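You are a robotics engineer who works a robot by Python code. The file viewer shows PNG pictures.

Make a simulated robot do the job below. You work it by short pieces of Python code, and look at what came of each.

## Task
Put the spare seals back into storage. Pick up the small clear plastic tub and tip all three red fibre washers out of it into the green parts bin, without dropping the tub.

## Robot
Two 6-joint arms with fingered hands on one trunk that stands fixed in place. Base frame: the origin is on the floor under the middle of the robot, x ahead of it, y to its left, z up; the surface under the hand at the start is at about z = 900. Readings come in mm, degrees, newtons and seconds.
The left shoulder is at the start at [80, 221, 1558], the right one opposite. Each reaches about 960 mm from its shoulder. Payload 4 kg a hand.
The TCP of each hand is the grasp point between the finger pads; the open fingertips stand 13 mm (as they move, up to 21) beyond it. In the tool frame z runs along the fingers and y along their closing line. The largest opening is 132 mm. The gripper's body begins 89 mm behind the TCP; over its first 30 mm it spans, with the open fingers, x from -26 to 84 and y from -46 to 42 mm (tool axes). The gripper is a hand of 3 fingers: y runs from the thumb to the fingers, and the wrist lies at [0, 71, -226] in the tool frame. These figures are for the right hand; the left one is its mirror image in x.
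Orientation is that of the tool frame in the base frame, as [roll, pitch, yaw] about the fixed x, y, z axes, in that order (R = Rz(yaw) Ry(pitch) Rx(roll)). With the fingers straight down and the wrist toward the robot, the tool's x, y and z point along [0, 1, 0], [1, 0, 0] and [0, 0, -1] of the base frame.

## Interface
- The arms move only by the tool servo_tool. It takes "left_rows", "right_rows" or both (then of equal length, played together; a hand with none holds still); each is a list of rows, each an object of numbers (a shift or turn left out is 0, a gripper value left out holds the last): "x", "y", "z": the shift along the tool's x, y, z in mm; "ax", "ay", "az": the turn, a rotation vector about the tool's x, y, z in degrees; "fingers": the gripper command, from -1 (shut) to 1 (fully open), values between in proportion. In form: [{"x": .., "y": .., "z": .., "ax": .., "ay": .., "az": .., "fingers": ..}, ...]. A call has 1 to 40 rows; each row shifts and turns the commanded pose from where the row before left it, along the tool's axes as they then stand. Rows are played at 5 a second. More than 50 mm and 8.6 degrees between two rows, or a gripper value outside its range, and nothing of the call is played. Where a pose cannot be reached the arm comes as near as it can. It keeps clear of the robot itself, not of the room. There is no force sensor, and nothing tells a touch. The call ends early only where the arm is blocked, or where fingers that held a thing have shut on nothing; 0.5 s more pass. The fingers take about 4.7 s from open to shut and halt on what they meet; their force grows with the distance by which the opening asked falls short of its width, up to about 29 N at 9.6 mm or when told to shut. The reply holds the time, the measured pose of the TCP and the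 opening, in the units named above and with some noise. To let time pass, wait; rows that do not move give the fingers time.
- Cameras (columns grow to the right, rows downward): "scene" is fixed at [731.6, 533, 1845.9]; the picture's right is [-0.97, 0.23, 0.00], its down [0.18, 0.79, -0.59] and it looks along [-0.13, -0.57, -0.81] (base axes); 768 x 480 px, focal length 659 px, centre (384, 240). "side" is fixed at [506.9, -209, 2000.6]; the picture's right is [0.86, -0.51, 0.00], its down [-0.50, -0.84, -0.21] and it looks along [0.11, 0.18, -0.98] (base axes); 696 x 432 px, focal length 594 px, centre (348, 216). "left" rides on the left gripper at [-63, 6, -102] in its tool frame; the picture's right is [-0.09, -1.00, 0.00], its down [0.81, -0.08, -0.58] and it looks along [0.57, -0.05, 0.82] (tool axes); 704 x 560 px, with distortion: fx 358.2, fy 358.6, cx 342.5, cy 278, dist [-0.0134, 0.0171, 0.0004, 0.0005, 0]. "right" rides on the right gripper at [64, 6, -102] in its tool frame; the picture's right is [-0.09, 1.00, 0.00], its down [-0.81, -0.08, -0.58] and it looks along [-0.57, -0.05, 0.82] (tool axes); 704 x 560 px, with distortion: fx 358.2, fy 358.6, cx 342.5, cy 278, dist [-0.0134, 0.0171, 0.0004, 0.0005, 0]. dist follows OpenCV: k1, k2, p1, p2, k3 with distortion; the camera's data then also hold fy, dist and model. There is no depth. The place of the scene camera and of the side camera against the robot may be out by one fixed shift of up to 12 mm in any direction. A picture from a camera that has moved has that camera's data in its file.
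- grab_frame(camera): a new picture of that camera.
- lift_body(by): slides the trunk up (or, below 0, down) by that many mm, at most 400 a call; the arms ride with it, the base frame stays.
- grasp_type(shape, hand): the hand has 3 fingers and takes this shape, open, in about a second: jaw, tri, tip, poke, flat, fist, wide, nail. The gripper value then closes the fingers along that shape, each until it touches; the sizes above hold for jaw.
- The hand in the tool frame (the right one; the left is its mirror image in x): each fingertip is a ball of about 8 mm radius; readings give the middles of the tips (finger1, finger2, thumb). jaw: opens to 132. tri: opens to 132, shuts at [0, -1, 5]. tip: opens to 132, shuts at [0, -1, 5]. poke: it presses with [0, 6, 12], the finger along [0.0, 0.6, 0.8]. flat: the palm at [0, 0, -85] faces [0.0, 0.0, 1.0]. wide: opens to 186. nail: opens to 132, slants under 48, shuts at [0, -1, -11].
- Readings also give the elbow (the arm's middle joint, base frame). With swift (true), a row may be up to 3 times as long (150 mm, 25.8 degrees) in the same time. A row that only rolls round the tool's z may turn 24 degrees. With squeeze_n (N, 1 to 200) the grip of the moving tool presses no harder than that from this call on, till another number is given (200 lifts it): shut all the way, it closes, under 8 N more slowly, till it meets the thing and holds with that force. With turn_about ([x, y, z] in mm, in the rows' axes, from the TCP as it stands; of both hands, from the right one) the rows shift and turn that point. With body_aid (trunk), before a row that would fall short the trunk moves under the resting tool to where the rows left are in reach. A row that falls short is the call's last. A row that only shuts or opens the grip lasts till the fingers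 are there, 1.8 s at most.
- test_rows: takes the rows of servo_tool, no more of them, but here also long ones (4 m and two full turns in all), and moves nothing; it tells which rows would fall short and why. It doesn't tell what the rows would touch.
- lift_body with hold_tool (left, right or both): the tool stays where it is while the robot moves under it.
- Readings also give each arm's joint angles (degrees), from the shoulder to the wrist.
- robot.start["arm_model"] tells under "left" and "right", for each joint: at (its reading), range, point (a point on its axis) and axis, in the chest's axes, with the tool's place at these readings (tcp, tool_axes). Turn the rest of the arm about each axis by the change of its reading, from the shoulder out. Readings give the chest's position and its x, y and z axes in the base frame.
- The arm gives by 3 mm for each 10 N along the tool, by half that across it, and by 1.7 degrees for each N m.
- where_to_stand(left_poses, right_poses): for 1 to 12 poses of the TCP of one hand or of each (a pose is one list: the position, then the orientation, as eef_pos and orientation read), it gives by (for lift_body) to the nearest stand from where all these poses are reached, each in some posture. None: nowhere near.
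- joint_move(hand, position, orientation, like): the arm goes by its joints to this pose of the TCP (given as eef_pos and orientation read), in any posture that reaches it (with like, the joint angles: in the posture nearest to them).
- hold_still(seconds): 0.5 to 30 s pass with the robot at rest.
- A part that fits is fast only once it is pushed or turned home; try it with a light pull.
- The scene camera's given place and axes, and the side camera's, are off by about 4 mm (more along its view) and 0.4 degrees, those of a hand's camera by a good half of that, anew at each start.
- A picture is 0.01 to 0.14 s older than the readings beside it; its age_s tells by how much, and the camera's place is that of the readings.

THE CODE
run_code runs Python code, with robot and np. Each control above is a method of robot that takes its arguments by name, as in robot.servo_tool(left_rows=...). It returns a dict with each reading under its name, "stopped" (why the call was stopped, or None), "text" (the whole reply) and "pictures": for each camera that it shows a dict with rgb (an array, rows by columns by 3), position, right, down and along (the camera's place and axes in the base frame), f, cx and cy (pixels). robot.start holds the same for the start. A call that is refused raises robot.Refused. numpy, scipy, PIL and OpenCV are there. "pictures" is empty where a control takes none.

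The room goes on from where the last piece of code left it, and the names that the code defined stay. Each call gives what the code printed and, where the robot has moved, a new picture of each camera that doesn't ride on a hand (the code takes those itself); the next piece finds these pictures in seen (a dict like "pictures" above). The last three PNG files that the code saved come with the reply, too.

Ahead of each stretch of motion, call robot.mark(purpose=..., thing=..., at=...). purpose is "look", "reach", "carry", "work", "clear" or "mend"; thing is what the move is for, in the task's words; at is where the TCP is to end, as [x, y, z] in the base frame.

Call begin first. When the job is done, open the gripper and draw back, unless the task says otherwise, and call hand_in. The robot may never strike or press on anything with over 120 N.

Request:
begin()

```text
The code runs in /workdir/runs/start0.
t: 0.0
left_eef_pos: [601.2, 221.5, 942.2]
left_orientation: [-179.9, 0.0, 90.0]
left_width: 131.6
left_shape: jaw
left_fingertips: [[-12.0, 74.2, 4.9], [12.1, 74.0, 5.2], [-0.3, -75.2, 4.1]]
left_joint angles: [0.0, 38.9, 0.0, 37.0, 0.0, -115.7, 0.0]
left_elbow: [346.5, 221.7, 1291.7]
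right_eef_pos: [600.3, -220.4, 942.9]
right_orientation: [-179.9, 0.1, 90.0]
right_width: 131.7
right_shape: jaw
right_fingertips: [[12.6, 73.6, 5.1], [-11.8, 73.9, 4.6], [0.2, -75.0, 4.0]]
right_joint angles: [0.0, 38.8, 0.0, 37.3, 0.0, -115.9, 0.0]
right_elbow: [346.0, -220.9, 1291.6]
trunk travel left (down, up): [-811.0, 29.0]
chest position: [5.6, -0.4, 1558.4]
chest axes: [[1.0, 0.0, -0.0036], [0.0, 1.0, 0.0], [0.0036, 0.0, 1.0]]
at 0 s; pictures: scene, side
```

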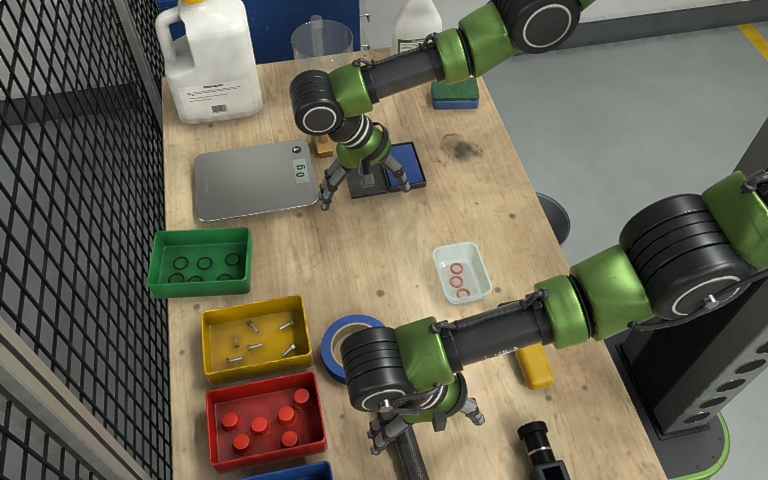

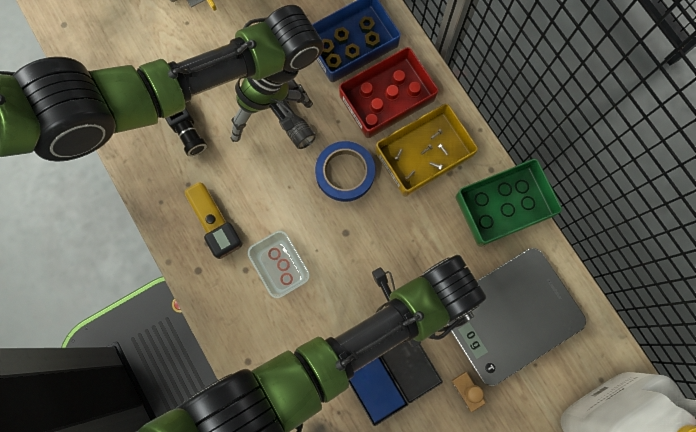

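```python
import numpy as np, cv2, json
from PIL import Image
S=robot.start
print(S.keys())
for k,p in S['pictures'].items():
    print(k,{a:(b if a!='rgb' else b.shape) for a,b in p.items()})
print(json.dumps(S['arm_model'],default=str))
def crop(p,x0,y0,x1,y1,s,name):
    im=Image.fromarray(p['rgb'][y0:y1,x0:x1]).resize(((x1-x0)*s,(y1-y0)*s),Image.BICUBIC); im.save(name)
P=S['pictures']
crop(P['scene'],420,230,510,320,10,'a.png')
crop(P['side'],235,220,325,310,10,'b.png')
```

```text
dict_keys(['stopped', 'text', 't', 'left_eef_pos', 'left_orientation', 'left_width', 'left_shape', 'left_fingertips', 'left_joint angles', 'left_elbow', 'right_eef_pos', 'right_orientation', 'right_width', 'right_shape', 'right_fingertips', 'right_joint angles', 'right_elbow', 'trunk travel left (down, up)', 'chest position', 'chest axes', 'pictures', 'arm_model'])
scene {'position': array([ 731.6,  533. , 1845.9]), 'right': array([-0.9736,  0.2281,  0.    ]), 'down': array([ 0.1849,  0.7892, -0.5857]), 'along': array([-0.1336, -0.5702, -0.8106]), 'f': 659.4, 'cx': 384.0, 'cy': 240.0, 'age_s': 0.048, 'rgb': (480, 768, 3)}
right {'position': array([ 608.1, -157.8, 1044.4]), 'right': array([ 0.9957, -0.0925, -0.002 ]), 'down': array([-0.0744, -0.8137,  0.5765]), 'along': array([-0.055 , -0.5738, -0.8171]), 'f': 358.2, 'cx': 342.5, 'cy': 278.0, 'fy': 358.6, 'dist': array([-0.0134,  0.0171,  0.0004,  0.0005,  0.    ]), 'model': 'radial', 'age_s': 0.026, 'rgb': (560, 704, 3)}
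left {'position': array([ 607.7,  156.8, 1045.9]), 'right': array([-0.9956, -0.094 ,  0.001 ]), 'down': array([-0.0763,  0.8139,  0.5759]), 'along': array([-0.055 ,  0.5733, -0.8175]), 'f': 358.2, 'cx': 342.5, 'cy': 278.0, 'fy': 358.6, 'dist': array([-0.0134,  0.0171,  0.0004,  0.0005,  0.    ]), 'model': 'radial', 'age_s': 0.036, 'rgb': (560, 704, 3)}
side {'position': array([ 506.9, -209. , 2000.6]), 'right': array([ 0.8573, -0.5149,  0.    ]), 'down': array([-0.5033, -0.838 , -0.2108]), 'along': array([ 0.1085,  0.1807, -0.9775]), 'f': 593.5, 'cx': 348.0, 'cy': 216.0, 'age_s': 0.07, 'rgb': (432, 696, 3)}
{"left": {"at": [0.0, 38.85, 0.0, 37.02, 0.0, -115.74, 0.0], "range": [[-107.0, 107.0], [-66.0, 124.0], [0.0, 0.0], [2.0, 147.0], [-164.0, 164.0], [-115.0, 115.0], [-172.0, 172.0]], "point": [[74.0, 220.8, 104.0], [74.4, 220.8, 0.4], [145.3, 220.8, -86.9], [340.1, 220.8, -266.9], [437.2, 220.8, -330.0], [663.0, 220.8, -386.0], [618.3, 220.8, -439.9]], "axis": [[-0.0036, 0.0, 1.0], [0.0, -1.0, 0.0], [0.0, 0.0, 0.0], [0.0, -1.0, 0.0], [-0.9706, 0.0, 0.2406], [0.0, -1.0, -0.0001], [0.6382, -0.0001, 0.7698]], "slides": [false, false, false, false, false, false, false], "tcp": [593.6, 220.8, -612.0], "tool_axes": [[0.0001, 1.0, 0.0], [1.0, -0.0001, 0.0059], [0.0059, 0.0, -1.0]]}, "right": {"at": [0.0, 38.75, 0.0, 37.33, 0.0, -115.94, 0.0], "range": [[-107.0, 107.0], [-66.0, 124.0], [0.0, 0.0], [2.0, 147.0], [-164.0, 164.0], [-115.0, 115.0], [-172.0, 172.0]], "point": [[74.0, -220.8, 104.0], [74.4, -220.8, 0.4], [145.1, -220.8, -87.1], [339.7, -220.9, -267.3], [437.0, -220.9, -330.2], [662.9, -220.9, -385.3], [618.3, -220.9, -439.2]], "axis": [[0.0036, 0.0, -1.0], [0.0, -1.0, 0.0], [0.0, 0.0, 0.0], [0.0, -1.0, 0.0], [0.9715, 0.0, -0.2371], [0.0, -1.0, 0.0], [-0.6382, 0.0, -0.7699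]], "slides": [false, false, false, false, false, false, false], "tcp": [593.6, -220.9, -611.3], "tool_axes": [[0.0001, 1.0, -0.0001], [1.0, -0.0001, 0.0059], [0.0059, -0.0001, -1.0]]}}
at 0 s; pictures: a.png, b.png
```

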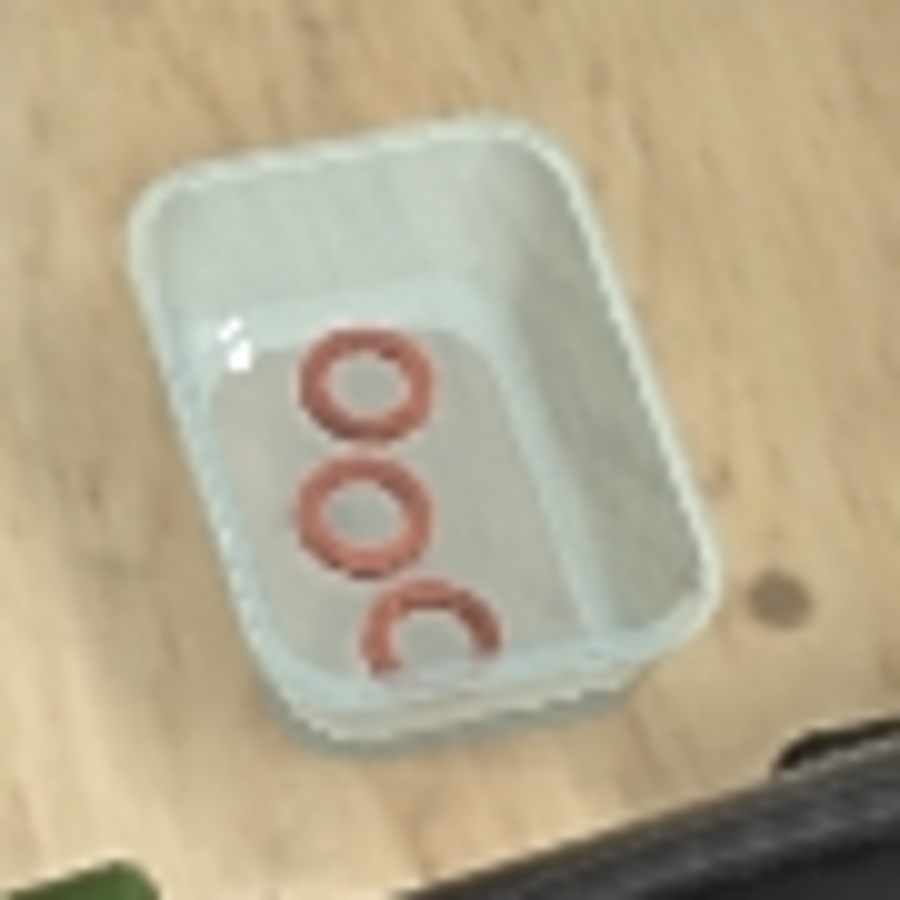

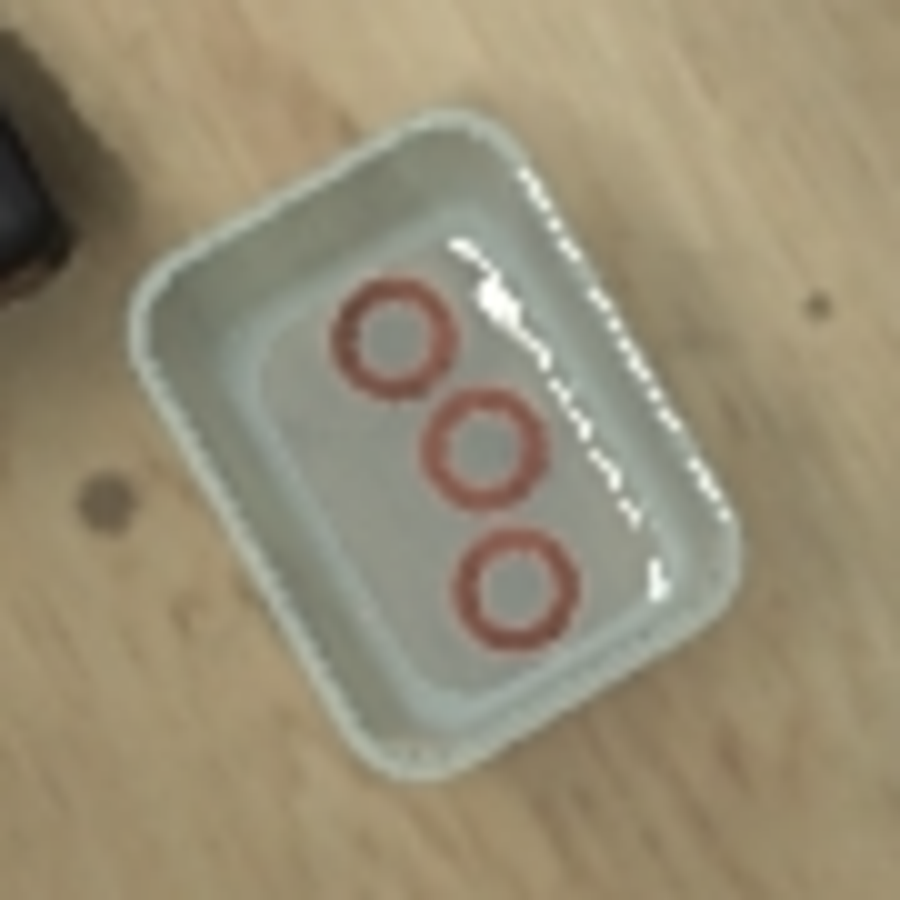

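```python
Image.fromarray(P['left']['rgb']).save('l.png')
Image.fromarray(P['right']['rgb']).save('r.png')
a=Image.fromarray(P['scene']['rgb'][210:320,135:275]).resize((140*6,110*6),Image.BICUBIC)
b=Image.fromarray(P['side']['rgb'][145:255,440:580]).resize((140*6,110*6),Image.BICUBIC)
Image.fromarray(np.hstack([np.array(a),np.array(b)])).save('c.png')
```

```text
at 0 s; pictures: l.png, r.png, c.png
```

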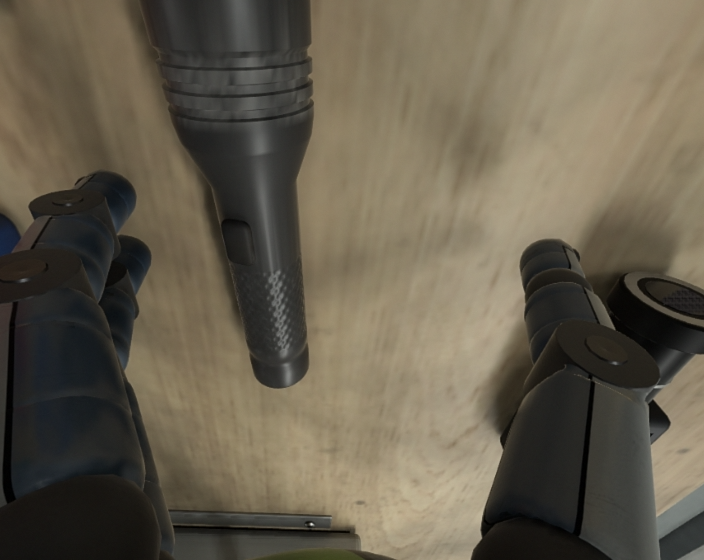

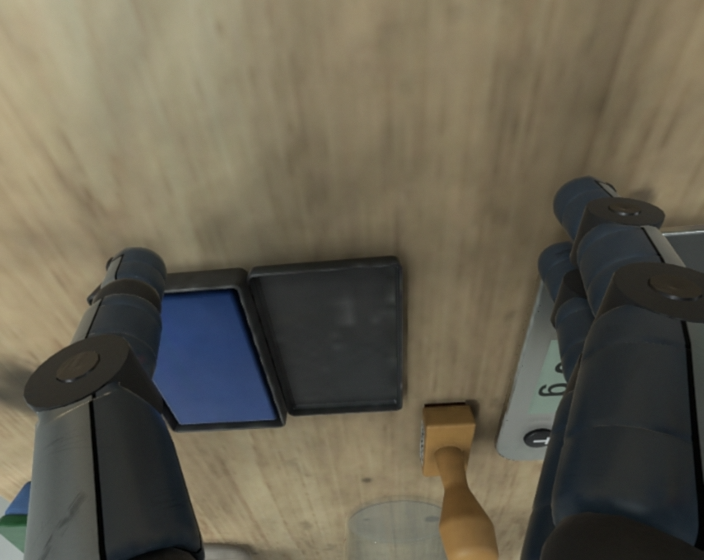

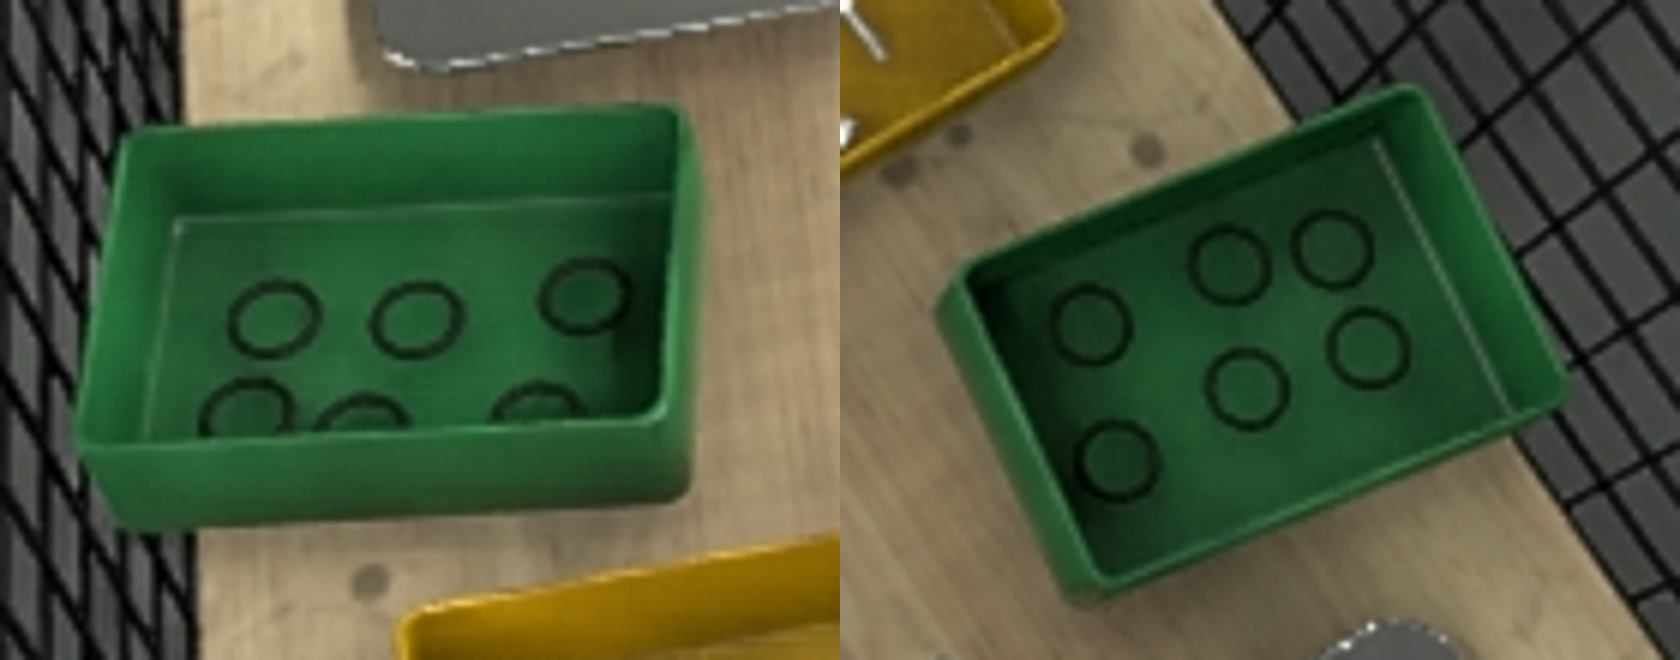

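```python
from scipy.spatial.transform import Rotation as Rot
def ray(p,u,v):
    if 'dist' in p:
        K=np.array([[p['f'],0,p['cx']],[0,p['fy'],p['cy']],[0,0,1]])
        x,y=cv2.undistortPoints(np.array([[[u,v]]],float),K,np.array(p['dist']))[0,0]
    else:
        x,y=(u-p['cx'])/p['f'],(v-p['cy'])/p['f']
    d=p['along']+x*p['right']+y*p['down']
    return np.array(p['position']),d/np.linalg.norm(d)
def proj(p,X):
    X=np.atleast_2d(X)-p['position']
    c=np.stack([X@p['right'],X@p['down'],X@p['along']],1)
    if 'dist' in p:
        K=np.array([[p['f'],0,p['cx']],[0,p['fy'],p['cy']],[0,0,1]])
        return cv2.projectPoints(c,np.zeros(3),np.zeros(3),K,np.array(p['dist']))[0][:,0]
    return np.stack([p['cx']+p['f']*c[:,0]/c[:,2],p['cy']+p['f']*c[:,1]/c[:,2]],1)
def tri(*obs):
    A=np.zeros((3,3));b=np.zeros(3);R=[]
    for p,u,v in obs:
        o,d=ray(p,u,v);M=np.eye(3)-np.outer(d,d);A+=M;b+=M@o;R.append((o,M))
    X=np.linalg.solve(A,b)
    return X,[float(np.linalg.norm(M@(X-o))) for o,M in R]
def onz(p,u,v,z):
    o,d=ray(p,u,v);return o+d*(z-o[2])/d[2]
np.set_printoptions(precision=1,suppress=True)
sc,sd=P['scene'],P['side']
def A(u,v):return (sc,420+u/10,230+v/10)
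def B(u,v):return (sd,235+u/10,220+v/10)
def C(u,v):return (sc,135+u/6,210+v/6)
def D(u,v):return (sd,440+(u-840)/6,145+v/6)
for n,a,b in [('w1',A(367,385),B(517,590)),('w2',A(364,517),B(485,450)),('w3',A(431,640),B(394,338)),('knot',A(779,600),B(106,503)),
 ('knot2',C(370,581),D(1147,151)),('o1',C(585,296),D(1117,461)),('o2',C(417,320),D(1247,389)),('o3',C(274,319),D(1368,347)),
 ('bin near right',C(685,103),D(1105,593)),('bin near left',C(663,422),D(958,268)),('bin far left',C(75,447),D(1414,82)),('bin far right',C(125,130),D(1574,398))]:
    print(n,*tri(a,b))
```

```text
w1 [468.4 -48.3 895.6] [1.6368389360029827, 1.636838936003118]
w2 [476.5 -22.6 895.7] [1.395076572858669, 1.3950765728586483]
w3 [472.6   4.2 897.1] [1.0499821035715147, 1.0499821035716597]
knot [410.8   6.2 889.9] [0.9292034131187303, 0.9292034131187044]
knot2 [909.3 -70.1 902.1] [2.2690893854650107, 2.2690893854649135]
o1 [ 842.9 -149.6  905.1] [2.8999013985777506, 2.8999013985778084]
o2 [ 890.5 -151.5  906.3] [2.9916400056955523, 2.9916400056954395]
o3 [ 930.  -159.9  908. ] [3.1307739931439795, 3.130773993143694]
bin near right [ 805.  -183.2  942.5] [3.613193065261328, 3.613193065261162]
bin near left [822.5 -76.1 943.2] [3.3912150618543295, 3.3912150618540147]
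bin far left [ 974.8 -100.   948.8] [2.4912269841667443, 2.491226984166761]
bin far right [ 959.7 -206.9  946.1] [3.0324166729090067, 3.0324166729090125]
at 0 s; pictures: none, as the robot has not moved
```

```python
def Rm(o): return Rot.from_euler('xyz',o,degrees=True).as_matrix()
Rr=Rm(S['right_orientation']);pr=np.array(S['right_eef_pos'])
def tool_on_x(p,u,v,x,R=Rr,t=pr):
    o,d=ray(p,u,v);o=R.T@(o-t);d=R.T@d;return o+d*(x-o[0])/d[0]
for n,u,v,xs in [('th d1',78,366,(10,12)),('th d2',118,288,(8,10)),('th tip',136,276,(0,)),('f d1',675,283,(22,24)),('f d2',622,211,(20,22)),('f tip',585,205,(12,)),('f2 tip',562,265,(-12,))]:
    print(n,[tool_on_x(P['right'],u,v,x) for x in xs])
crop(sc,295,100,445,225,7,'a.png')
crop(sc,350,370,510,480,7,'b.png')
crop(sd,210,50,340,165,8,'c.png')
for h in ('left','right'):
    R=Rm(S[h+'_orientation']);t=np.array(S[h+'_eef_pos'])
    T=np.array(S[h+'_fingertips'])@R.T+t
    print(h,T,proj(sc,T),proj(sd,T))
```

```text
th d1 [array([ 10. , -52.6, -51.2]), array([ 12. , -50.3, -53.2])]
th d2 [array([  8. , -61.5, -20.3]), array([ 10. , -59. , -23.3])]
th tip [array([  0. , -68.8,  -1.9])]
f d1 [array([ 22. ,  60. , -52.6]), array([ 24. ,  57.4, -55.1])]
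f d2 [array([ 20. ,  71.2, -21.8]), array([ 22. ,  68.2, -25.5])]
f tip [array([12. , 76.1, -1. ])]
f2 tip [array([-12. ,  77.2,   2.6])]
left [[675.4 209.5 937.2]
 [675.2 233.6 936.9]
 [526.  221.2 938.2]] [[370.5 429.3]
 [374.4 445.9]
 [474.4 413.5]] [[310.8 105.3]
 [304.4  95.3]
 [239.1 138.4]]
right [[ 673.9 -207.8  937.6]
 [ 674.2 -232.2  938.2]
 [ 525.3 -220.2  939. ]] [[320.2 204.2]
 [317.7 193.7]
 [400.1 183.9]] [[428.  294. ]
 [435.6 305.8]
 [360.3 344.1]]
at 0 s; pictures: a.png, b.png, c.png
```

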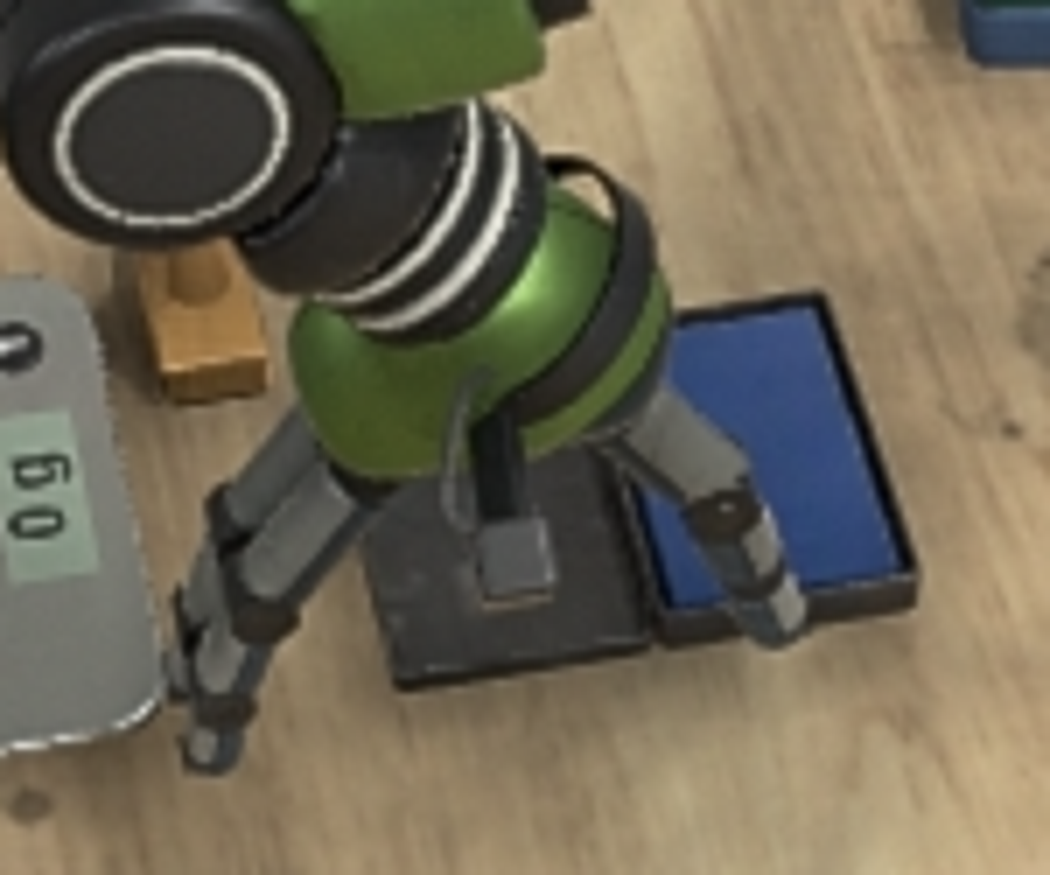

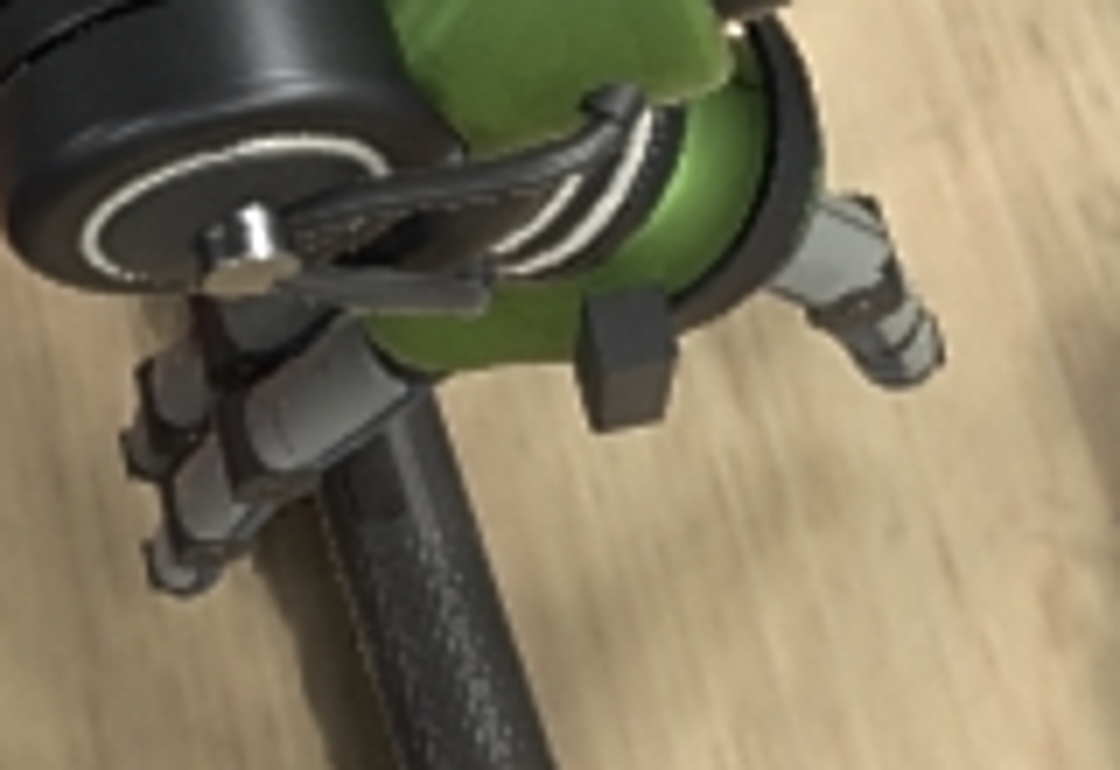

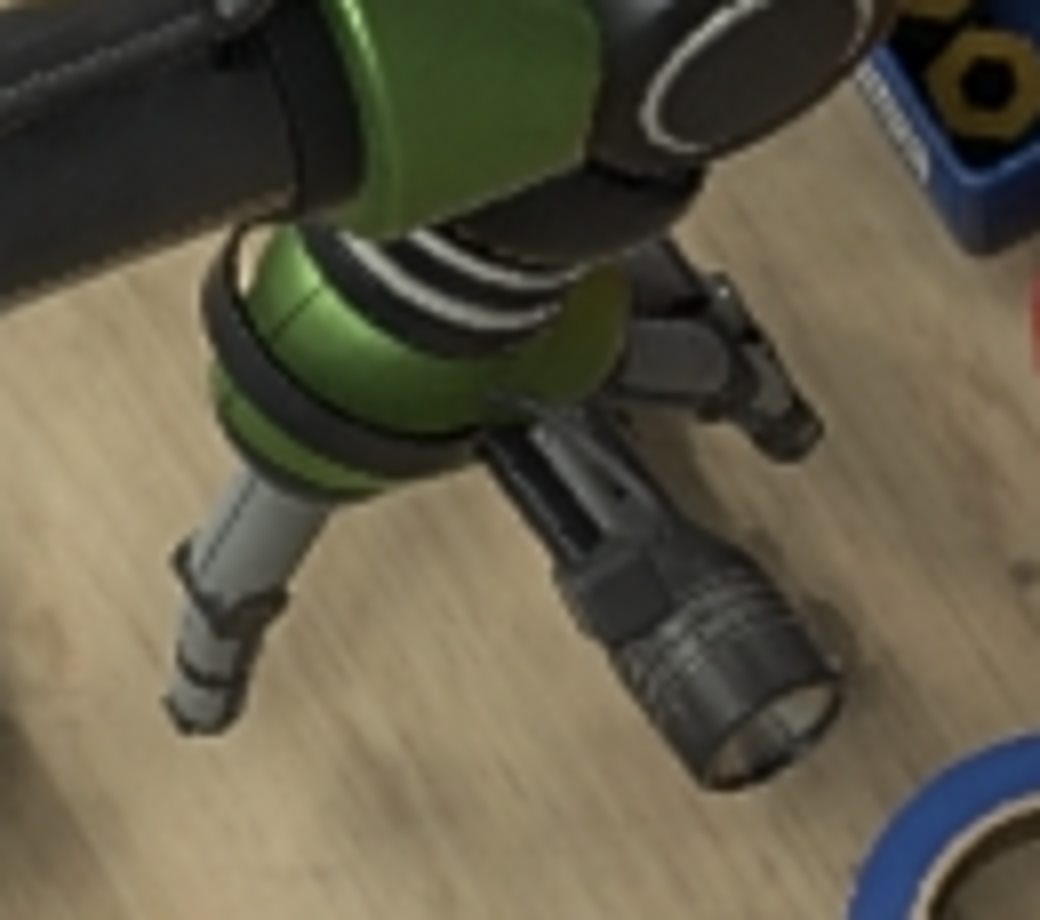

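```python
def avg(cam,n=4):
    ps=[robot.grab_frame(camera=cam)['pictures'][cam] for i in range(n)]
    p=dict(ps[-1]);p['rgb']=np.mean([q['rgb'] for q in ps],0).astype(np.uint8)
    for k in ('position','right','down','along'): p[k]=np.mean([q[k] for q in ps],0)
    return p
sc0=avg('scene',3);sd0=avg('side',3)
crop(sc0,128,0,768,480,3,'a.png');crop(sd0,40,0,696,432,3,'b.png')
```

```text
at 0 s; pictures: a.png, b.png
```

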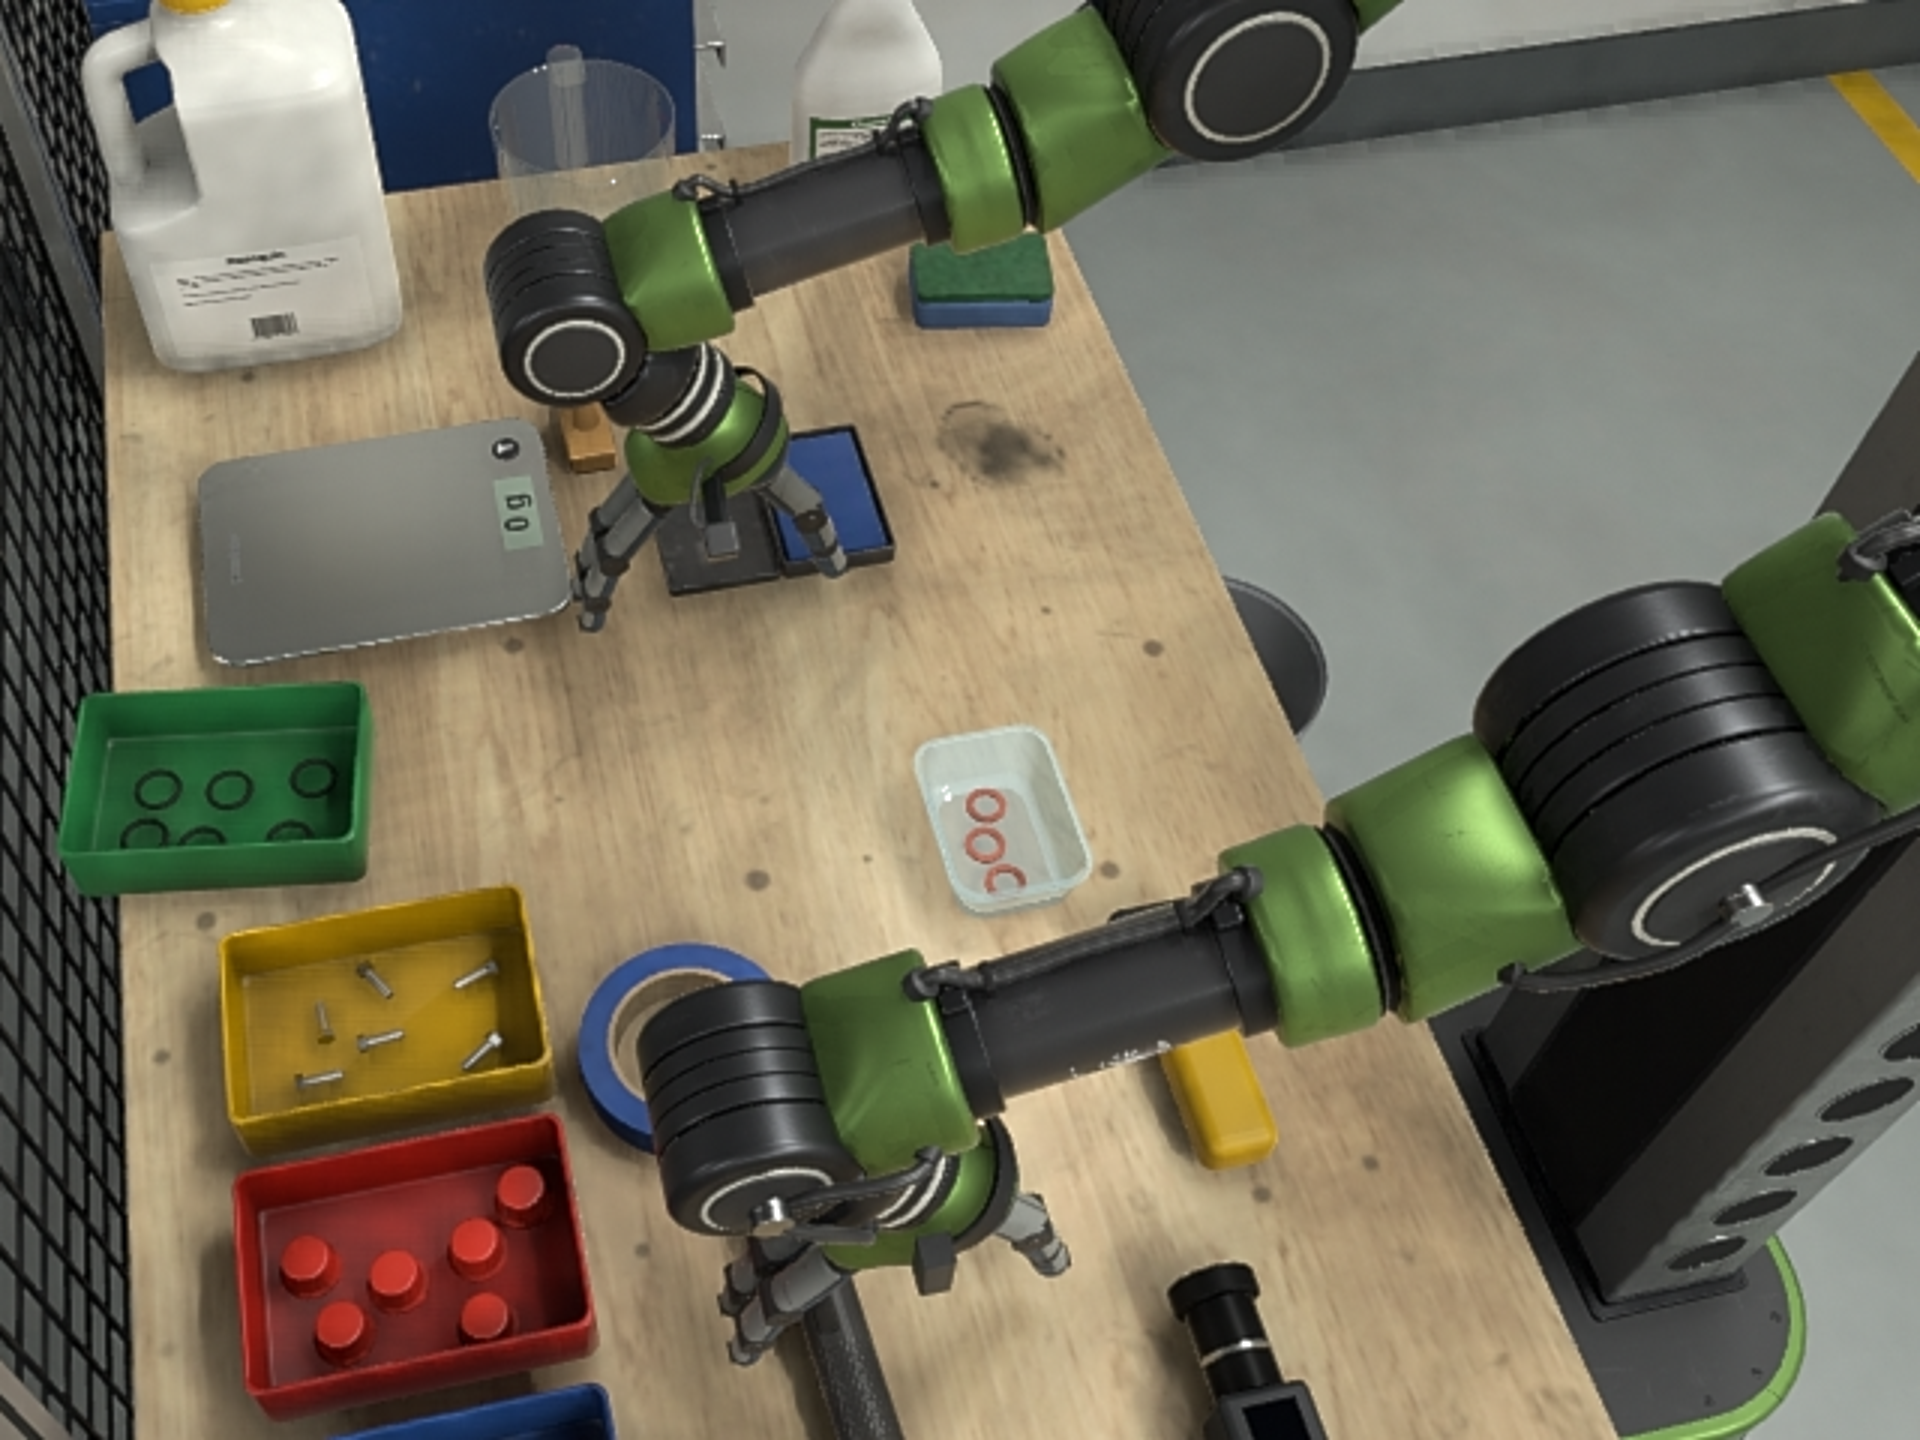

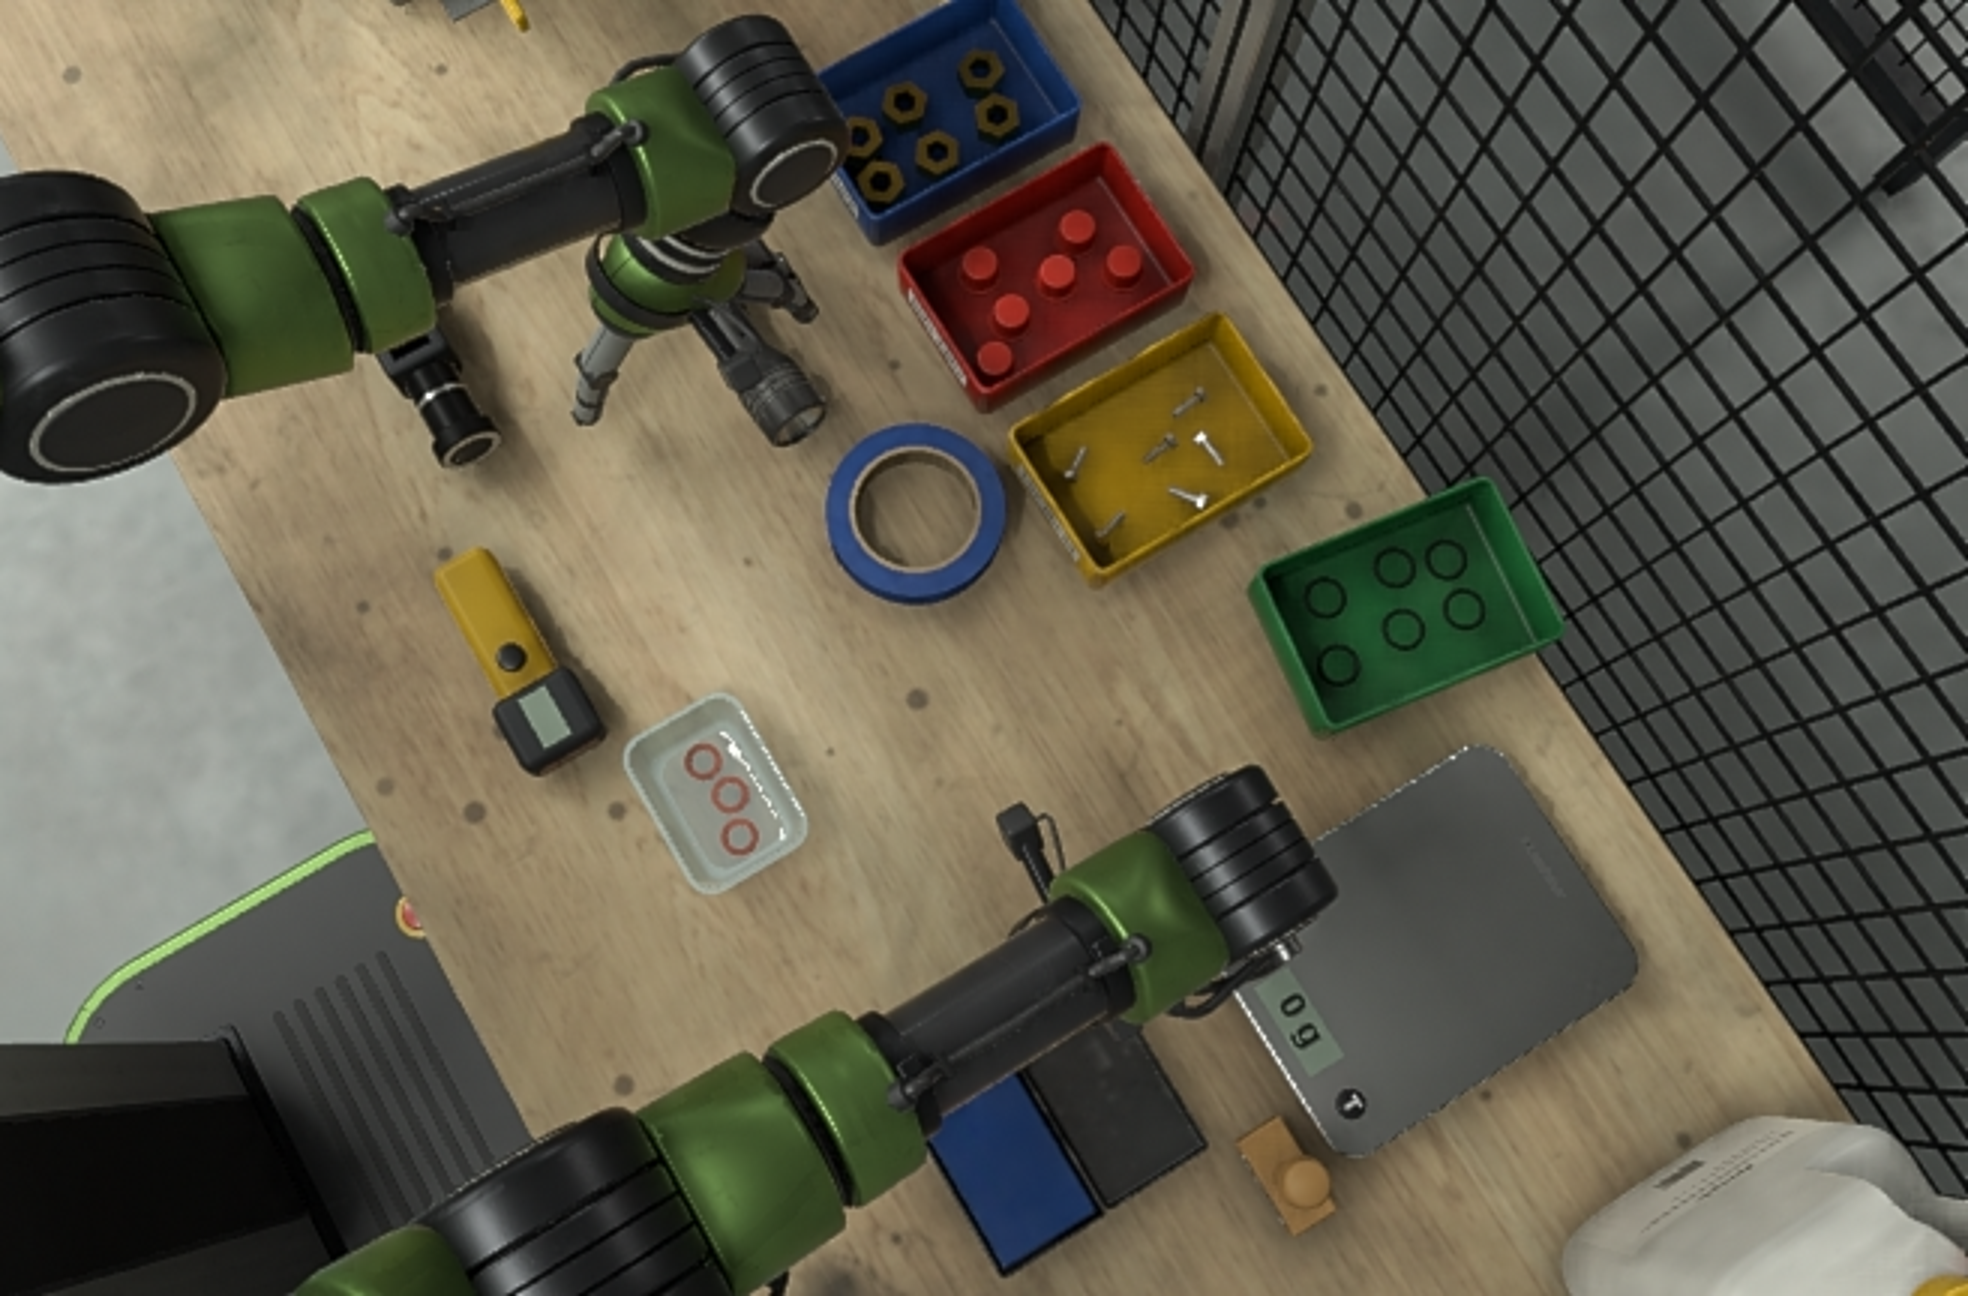

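```python
from scipy.optimize import least_squares
def a3(u,v):return ('sc',128+u/3,v/3)
def b3(u,v):return ('sd',40+u/3,v/3)
# (kind, obs) kind: 'T' on table, 'F' free, or known xyz
def tip(h,i):
    return Rm(S[h+'_orientation'])@np.array(S[h+'_fingertips'][i])+np.array(S[h+'_eef_pos'])
pts=[('T',[a3(757,880),b3(917,699)]),('T',[a3(867,859),b3(830,751)]),('T',[a3(1109,870),b3(617,811)]),('T',[a3(1153,648),b3(624,1084)]),
('T',[a3(206,920),b3(1353,510)]),('T',[a3(162,1056),b3(1319,390)]),('T',[a3(1370,1163),b3(363,607)]),('T',[a3(1262,1194),b3(444,554)]),
('T',[a3(642,1250),b3(895,365)]),('T',[a3(248,376),b3(1684,1139)]),('T',[a3(934,484),b3(896,1239)]),
('F',[a3(505,448),b3(1351,1104),('r',540,438)]),
('F',[a3(851,428),b3(1003,1272),('r',173,430)]),
('F',[a3(670,592),('r',399,258)]),
('F',[b3(1206,1147),('r',402,409)]),
('F',[a3(571,459),b3(1280,1116),('r',475,421)]),
(tip('right',0),[('sc',325.1,106.9)]),(tip('right',2),[('sc',405.7,188.6)]),(tip('left',1),[('sc',376.1,451)]),(tip('left',2),[('sc',479,420.7),('sd',235.6,137.5)]),(tip('left',0),[('sd',308.4,103.7)])]
base={'sc':sc0,'sd':sd0,'r':P['right']}
def adj(p,dx,dr):
    q=dict(p);R=Rot.from_rotvec(np.radians(dr)).as_matrix()
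    q['position']=p['position']+dx
    for k in('right','down','along'):q[k]=R@p[k]
    return q
free=[i for i,(k,o) in enumerate(pts) if isinstance(k,str)]
X0=np.array([tri(*[(base[c],u,v) for c,u,v in pts[i][1]])[0] for i in free])
def cams(x):
    return {'sc':adj(sc0,x[0:3]+x[18:21],x[3:6]),'sd':adj(sd0,x[6:9]+x[18:21],x[9:12]),'r':adj(base['r'],x[12:15],x[15:18])}
def res(x):
    c=cams(x);r=list(x[0:3]/3)+list(x[3:6]/.35)+list(x[6:9]/3)+list(x[9:12]/.35)+list(x[12:15]/1.6)+list(x[15:18]/.2)+list(x[18:21]/6)
    X=x[22:].reshape(-1,3)
    for i,(k,o) in enumerate(pts):
        if isinstance(k,str):
            Y=X[free.index(i)];s=.4
            if k=='T':r.append((Y[2]-x[21])/.1)
        else:Y=k;s=1.0
        for cn,u,v in o:r+=list((proj(c[cn],Y)[0]-[u,v])/(s if cn!='r' else 1.5))
    return np.array(r)
sol=least_squares(res,np.r_[np.zeros(21),900,X0.ravel()])
np.set_printoptions(precision=2,suppress=True)
print(sol.x[:22],sol.cost);print(sol.fun)
cc=cams(sol.x);CAL=sol.x.copy();sc,sd=cc['sc'],cc['sd']
print(sol.x[22:].reshape(-1,3))
for n,a,b in [('w1',A(367,385),B(517,590)),('w2',A(364,517),B(485,450)),('w3',A(431,640),B(394,338)),
 ('o1',C(585,296),D(1117,461)),('o2',C(417,320),D(1247,389)),('o3',C(274,319),D(1368,347)),
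 ('bin near right',C(685,103),D(1105,593)),('bin near left',C(663,422),D(958,268)),('bin far left',C(75,447),D(1414,82)),('bin far right',C(125,130),D(1574,398))]:
    print(n,*tri(a,b))
```

```text
[ -3.54 -13.81  -2.02  -0.18   1.61   2.2    5.44  12.21 -21.44   1.58
  -0.43   1.69   4.03  25.09 -23.37   1.88   0.09   0.69   7.61  -6.4
 -93.82 884.63] 3699.893863231039
[ -1.18  -4.6   -0.67  -0.51   4.61   6.28   1.81   4.07  -7.15   4.5
  -1.24   4.83   2.52  15.68 -14.61   9.38   0.46   3.45   1.27  -1.07
 -15.64  -0.1    0.63  -0.77   0.42  -0.93  -0.05   0.42  -0.41   0.32
  -0.5   -0.     0.21  -0.02   0.22  -0.06   0.13  -1.47   1.32  -1.07
   1.16  -0.16  -1.31  -1.66  -1.94  -0.78  -0.06  -1.43  -0.8   -1.89
   0.12   0.13   0.92   0.94   1.5    1.02   0.15   1.21   1.1    1.95
   1.16   0.08   0.37   0.62   0.72   0.63  -0.2   -0.47  -2.5   -0.89
  -1.12   0.07  -0.66   0.71  -0.41   0.57   1.78  -2.92   0.19   0.33
   2.27  -3.68   0.15  -1.94  -0.09  -0.45   0.16  -1.65  -2.48  -2.15
  -2.35  -2.36   0.65  -0.39  -0.96   0.02   0.66  -2.57  -0.7    0.42
   1.98  -2.84  -1.38  72.71   5.08 -26.16  -4.71  -9.26   4.52  -9.38
  -2.48  -1.96   5.17  -2.34]
[[ 615.74   -9.97  884.62]
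 [ 557.43  -12.32  884.62]
 [ 435.48   16.35  884.63]
 [ 369.59 -119.87  884.64]
 [ 893.52  -35.91  884.61]
 [ 916.11   37.16  884.62]
 [ 360.98  194.82  884.64]
 [ 416.42  200.44  884.64]
 [ 704.25  174.82  884.64]
 [ 857.52 -425.04  884.61]
 [ 460.65 -262.89  884.63]
 [ 707.46 -320.68  902.13]
 [ 503.02 -303.26  901.18]
 [ 629.2  -217.08  875.16]
 [ 629.53 -302.05  896.66]
 [ 670.97 -307.44  899.79]]
w1 [489.3  -31.48 888.03] [0.028477990967808148, 0.028477990968022622]
w2 [495.84  -7.72 887.7 ] [0.11749410984784556, 0.1174941098478519]
w3 [491.53  16.62 888.93] [0.32144782499806324, 0.3214478249980713]
o1 [ 835.64 -112.27  885.01] [0.6686879794652897, 0.6686879794652351]
o2 [ 879.6  -112.52  884.68] [1.0211620616721921, 1.021162061672066]
o3 [ 916.47 -119.13  885.1 ] [1.3497482700707875, 1.3497482700711565]
bin near right [ 802.26 -145.35  918.69] [0.4266653105013652, 0.42666531050118084]
bin near left [815.37 -46.12 919.39] [1.0972208166634896, 1.0972208166634878]
bin far left [957.12 -63.15 920.38] [1.1919373042344992, 1.1919373042346986]
bin far right [ 946.33 -162.53  917.2 ] [0.667667262410246, 0.6676672624102136]
at 0 s; pictures: none, as the robot has not moved
```

```python
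pts[16]=(tip('right',0),[('sc',325.1,206.9)])
sol=least_squares(res,np.r_[np.zeros(21),900,X0.ravel()],loss='soft_l1',f_scale=2)
print(sol.x[:22],sol.cost);print(sol.fun)
cc=cams(sol.x);CAL=sol.x.copy();sc,sd=cc['sc'],cc['sd']
print(sol.x[22:].reshape(-1,3))
for n,a,b in [('w1',A(367,385),B(517,590)),('w2',A(364,517),B(485,450)),('w3',A(431,640),B(394,338)),
 ('o1',C(585,296),D(1117,461)),('o2',C(417,320),D(1247,389)),('o3',C(274,319),D(1368,347)),
 ('bin near right',C(685,103),D(1105,593)),('bin near left',C(663,422),D(958,268)),('bin far left',C(75,447),D(1414,82)),('bin far right',C(125,130),D(1574,398))]:
    print(n,*tri(a,b))
```

```text
[  0.08  -0.69   1.96  -0.3    0.49   0.9    0.99   0.16  -3.66   0.03
  -0.     0.1   -2.96  -0.36  -0.06  -0.01   0.01  -0.17   4.52  -2.16
  -5.54 903.82] 13.632498438216693
[ 0.03 -0.23  0.65 -0.85  1.39  2.57  0.33  0.05 -1.22  0.1  -0.    0.29
 -1.85 -0.23 -0.04 -0.03  0.03 -0.84  0.75 -0.36 -0.92 -0.02  0.09 -0.19
  0.04 -0.21 -0.   -0.08 -0.05 -0.1  -0.02 -0.03  0.08 -0.28  0.   -0.27
  0.02 -0.24  0.28 -0.16  0.24  0.01 -0.2   0.09 -0.18  0.22  0.02  0.04
  0.16  0.1   0.15 -0.    0.11 -0.02  0.13 -0.04  0.02  0.06  0.18  0.14
  0.2  -0.03 -0.29 -0.3  -0.5  -0.24  0.03 -0.7   0.28 -0.48  0.47 -0.02
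  0.27 -0.24  0.19 -0.21  0.41  0.13  0.3  -0.03  0.1   0.02  0.47 -0.69
  0.24 -0.28  0.14 -0.53  0.11  0.12  0.09  0.12  1.02 -0.59 -1.91  0.04
 -0.49  0.5  -0.56  0.43  0.26  0.44  0.74  0.38  0.47 -0.3   0.69  0.19
 -1.05 -0.4   0.09 -0.04 -0.35  0.54]
[[ 612.57  -34.51  903.82]
 [ 549.61  -35.04  903.82]
 [ 419.03    0.    903.82]
 [ 343.95 -144.94  903.83]
 [ 912.63  -72.1   903.83]
 [ 938.89    6.11  903.83]
 [ 344.09  194.43  903.82]
 [ 403.67  198.7   903.83]
 [ 712.69  161.75  903.82]
 [ 864.85 -493.44  903.83]
 [ 438.01 -303.19  903.82]
 [ 704.8  -373.16  922.56]
 [ 482.5  -348.83  919.24]
 [ 622.01 -245.58  907.84]
 [ 621.   -351.45  912.12]
 [ 665.45 -358.04  919.03]]
w1 [475.67 -53.27 907.78] [0.2042509707578397, 0.2042509707576027]
w2 [483.39 -27.88 907.43] [0.14416784447124723, 0.14416784447122322]
w3 [479.4   -1.49 908.69] [0.010293133679412411, 0.01029313367950954]
o1 [ 847.3  -151.54  908.08] [0.25780762091997067, 0.2578076209199876]
o2 [ 894.77 -153.24  908.  ] [0.3503627617297888, 0.35036276172988545]
o3 [ 934.41 -161.52  908.76] [0.44381496753998334, 0.44381496753987876]
bin near right [ 809.96 -185.09  946.  ] [0.5435857991757618, 0.5435857991757017]
bin near left [826.57 -78.87 945.65] [1.1692090493238947, 1.1692090493238252]
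bin far left [ 979.04 -101.74  947.67] [0.15395786138185893, 0.15395786138181813]
bin far right [ 964.84 -208.17  945.73] [0.1464207071824701, 0.14642070718277558]
at 0 s; pictures: none, as the robot has not moved
```

```python
rimA=[(140,240),(165,190),(220,168),(330,146),(450,122),(510,124),(560,165),(620,310),(670,440),(708,560),(700,610),(660,648),(550,680),(400,720),(340,720),(285,680),(235,555),(180,380)]
rimB=[(137,330),(155,280),(200,245),(300,187),(410,127),(455,117),(500,140),(540,200),(620,340),(720,510),(735,560),(715,612),(600,690),(480,755),(420,775),(365,745),(300,635),(200,460),(150,375)]
def sdf(xy,cx,cy,th,a,b,r):
    c,s=np.cos(np.radians(th)),np.sin(np.radians(th));d=xy-[cx,cy]
    q=np.abs([c*d[0]+s*d[1],-s*d[0]+c*d[1]])-[a-r,b-r]
    return np.linalg.norm(np.maximum(q,0))+min(q.max(),0)-r
obs=[A(*p) for p in rimA]+[B(*p) for p in rimB]
f=least_squares(lambda x:[sdf(onz(*o,x[6])[:2],*x[:6]) for o in obs],[475,-27,0,40,50,12,945])
print(f.x,f.fun);TUB=f.x
def rr(cx,cy,th,a,b,r,z,n=8):
    o=[]
    for k,(sx,sy) in enumerate([(1,1),(-1,1),(-1,-1),(1,-1)]):
        for t in np.linspace(k*90,k*90+90,n):o.append([sx*(a-r)+r*np.cos(np.radians(t)),sy*(b-r)+r*np.sin(np.radians(t)),0])
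    return np.array(o)@Rm([0,0,th]).T+[cx,cy,z]
# inner floor edges
print('floor',[onz(*B(*p),906) for p in [(225,350),(320,560),(410,700),(560,670),(690,590),(580,370),(470,205),(350,255)]])
print('bottom outer scene',[onz(*A(*p),904) for p in [(350,742),(500,718),(610,690)]])
print('meter',[onz(sd,40+u/3,v/3,930) for u,v in [(606,730),(538,775),(494,712),(570,668)]])
print('tape',onz(sd,40+915/3,510/3,928),onz(sd,40+915/3,597/3,928))
print('yellow',[onz(sd,40+u/3,v/3,946) for u,v in [(1012,432),(1098,577),(1312,447),(1218,315)]])
print('scale',[onz(sd,40+u/3,v/3,922) for u,v in [(1485,740),(1645,975),(1355,1165)]])
print('table edge',[onz(sd,40+u/3,v/3,904) for u,v in [(1090,0),(1850,1115),(175,460),(530,1135)]])
print('jug',tri((sc,128+275/3,325/3),(sd,40+1680/3,1172/3)))
print('stamp',onz(sd,40+1303/3,1182/3,980),'sponge',onz(sc,128+980/3,325/3,904))
crop(sc0,0,0,260,480,3,'a.png');crop(sd0,380,0,696,432,3,'b.png')
```

```text
[477.14 -27.5    0.12  37.58  53.82  16.41 938.97] [-0.72 -0.24  0.04  0.55  1.12  1.81  0.49  0.72  0.98 -0.07 -0.99 -0.97
  0.61  2.69  2.41  0.14 -0.45 -0.68 -0.16 -0.73 -1.06 -1.09 -1.34  0.15
  0.32  0.5   0.14  0.14  0.16 -0.51 -0.54 -1.54 -0.46 -0.47 -0.4  -0.38
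 -0.15]
floor [array([451.47,  13.08, 906.  ]), array([447.56, -29.78, 906.  ]), array([449.16, -60.5 , 906.  ]), array([475.32, -69.79, 906.  ]), array([502.96, -69.33, 906.  ]), array([505.84, -23.77, 906.  ]), array([503.65,  13.48, 906.  ]), array([479.95,  16.72, 906.  ])]
bottom outer scene [array([496.73,  11.98, 904.  ]), array([471.2 ,  12.73, 904.  ]), array([451.79,  11.36, 904.  ])]
meter [array([439.08,  41.2 , 930.  ]), array([390.85,  38.14, 930.  ]), array([386.21,  85.69, 930.  ]), array([438.66,  85.98, 930.  ])]
tape [670.36  64.62 928.  ] [641.84  16.82 928.  ]
yellow [array([744.7 ,  72.22, 946.  ]), array([741.2 , -33.26, 946.  ]), array([898.14, -30.9 , 946.  ]), array([895.55,  71.63, 946.  ])]
scale [array([ 893.98, -236.56,  922.  ]), array([ 894.95, -400.88,  922.  ]), array([ 687.65, -402.83,  922.  ])]
table edge [array([960.2 , 318.95, 904.  ]), array([ 957.6 , -532.62,  904.  ]), array([284.85, 342.41, 904.  ]), array([ 282.38, -142.02,  904.  ])]
jug (array([ 839.47, -496.7 ,  942.21]), [0.7941192134850548, 0.7941192134850749])
stamp [ 648.81 -385.29  980.  ] sponge [ 368.34 -440.26  904.  ]
at 0 s; pictures: a.png, b.png
```

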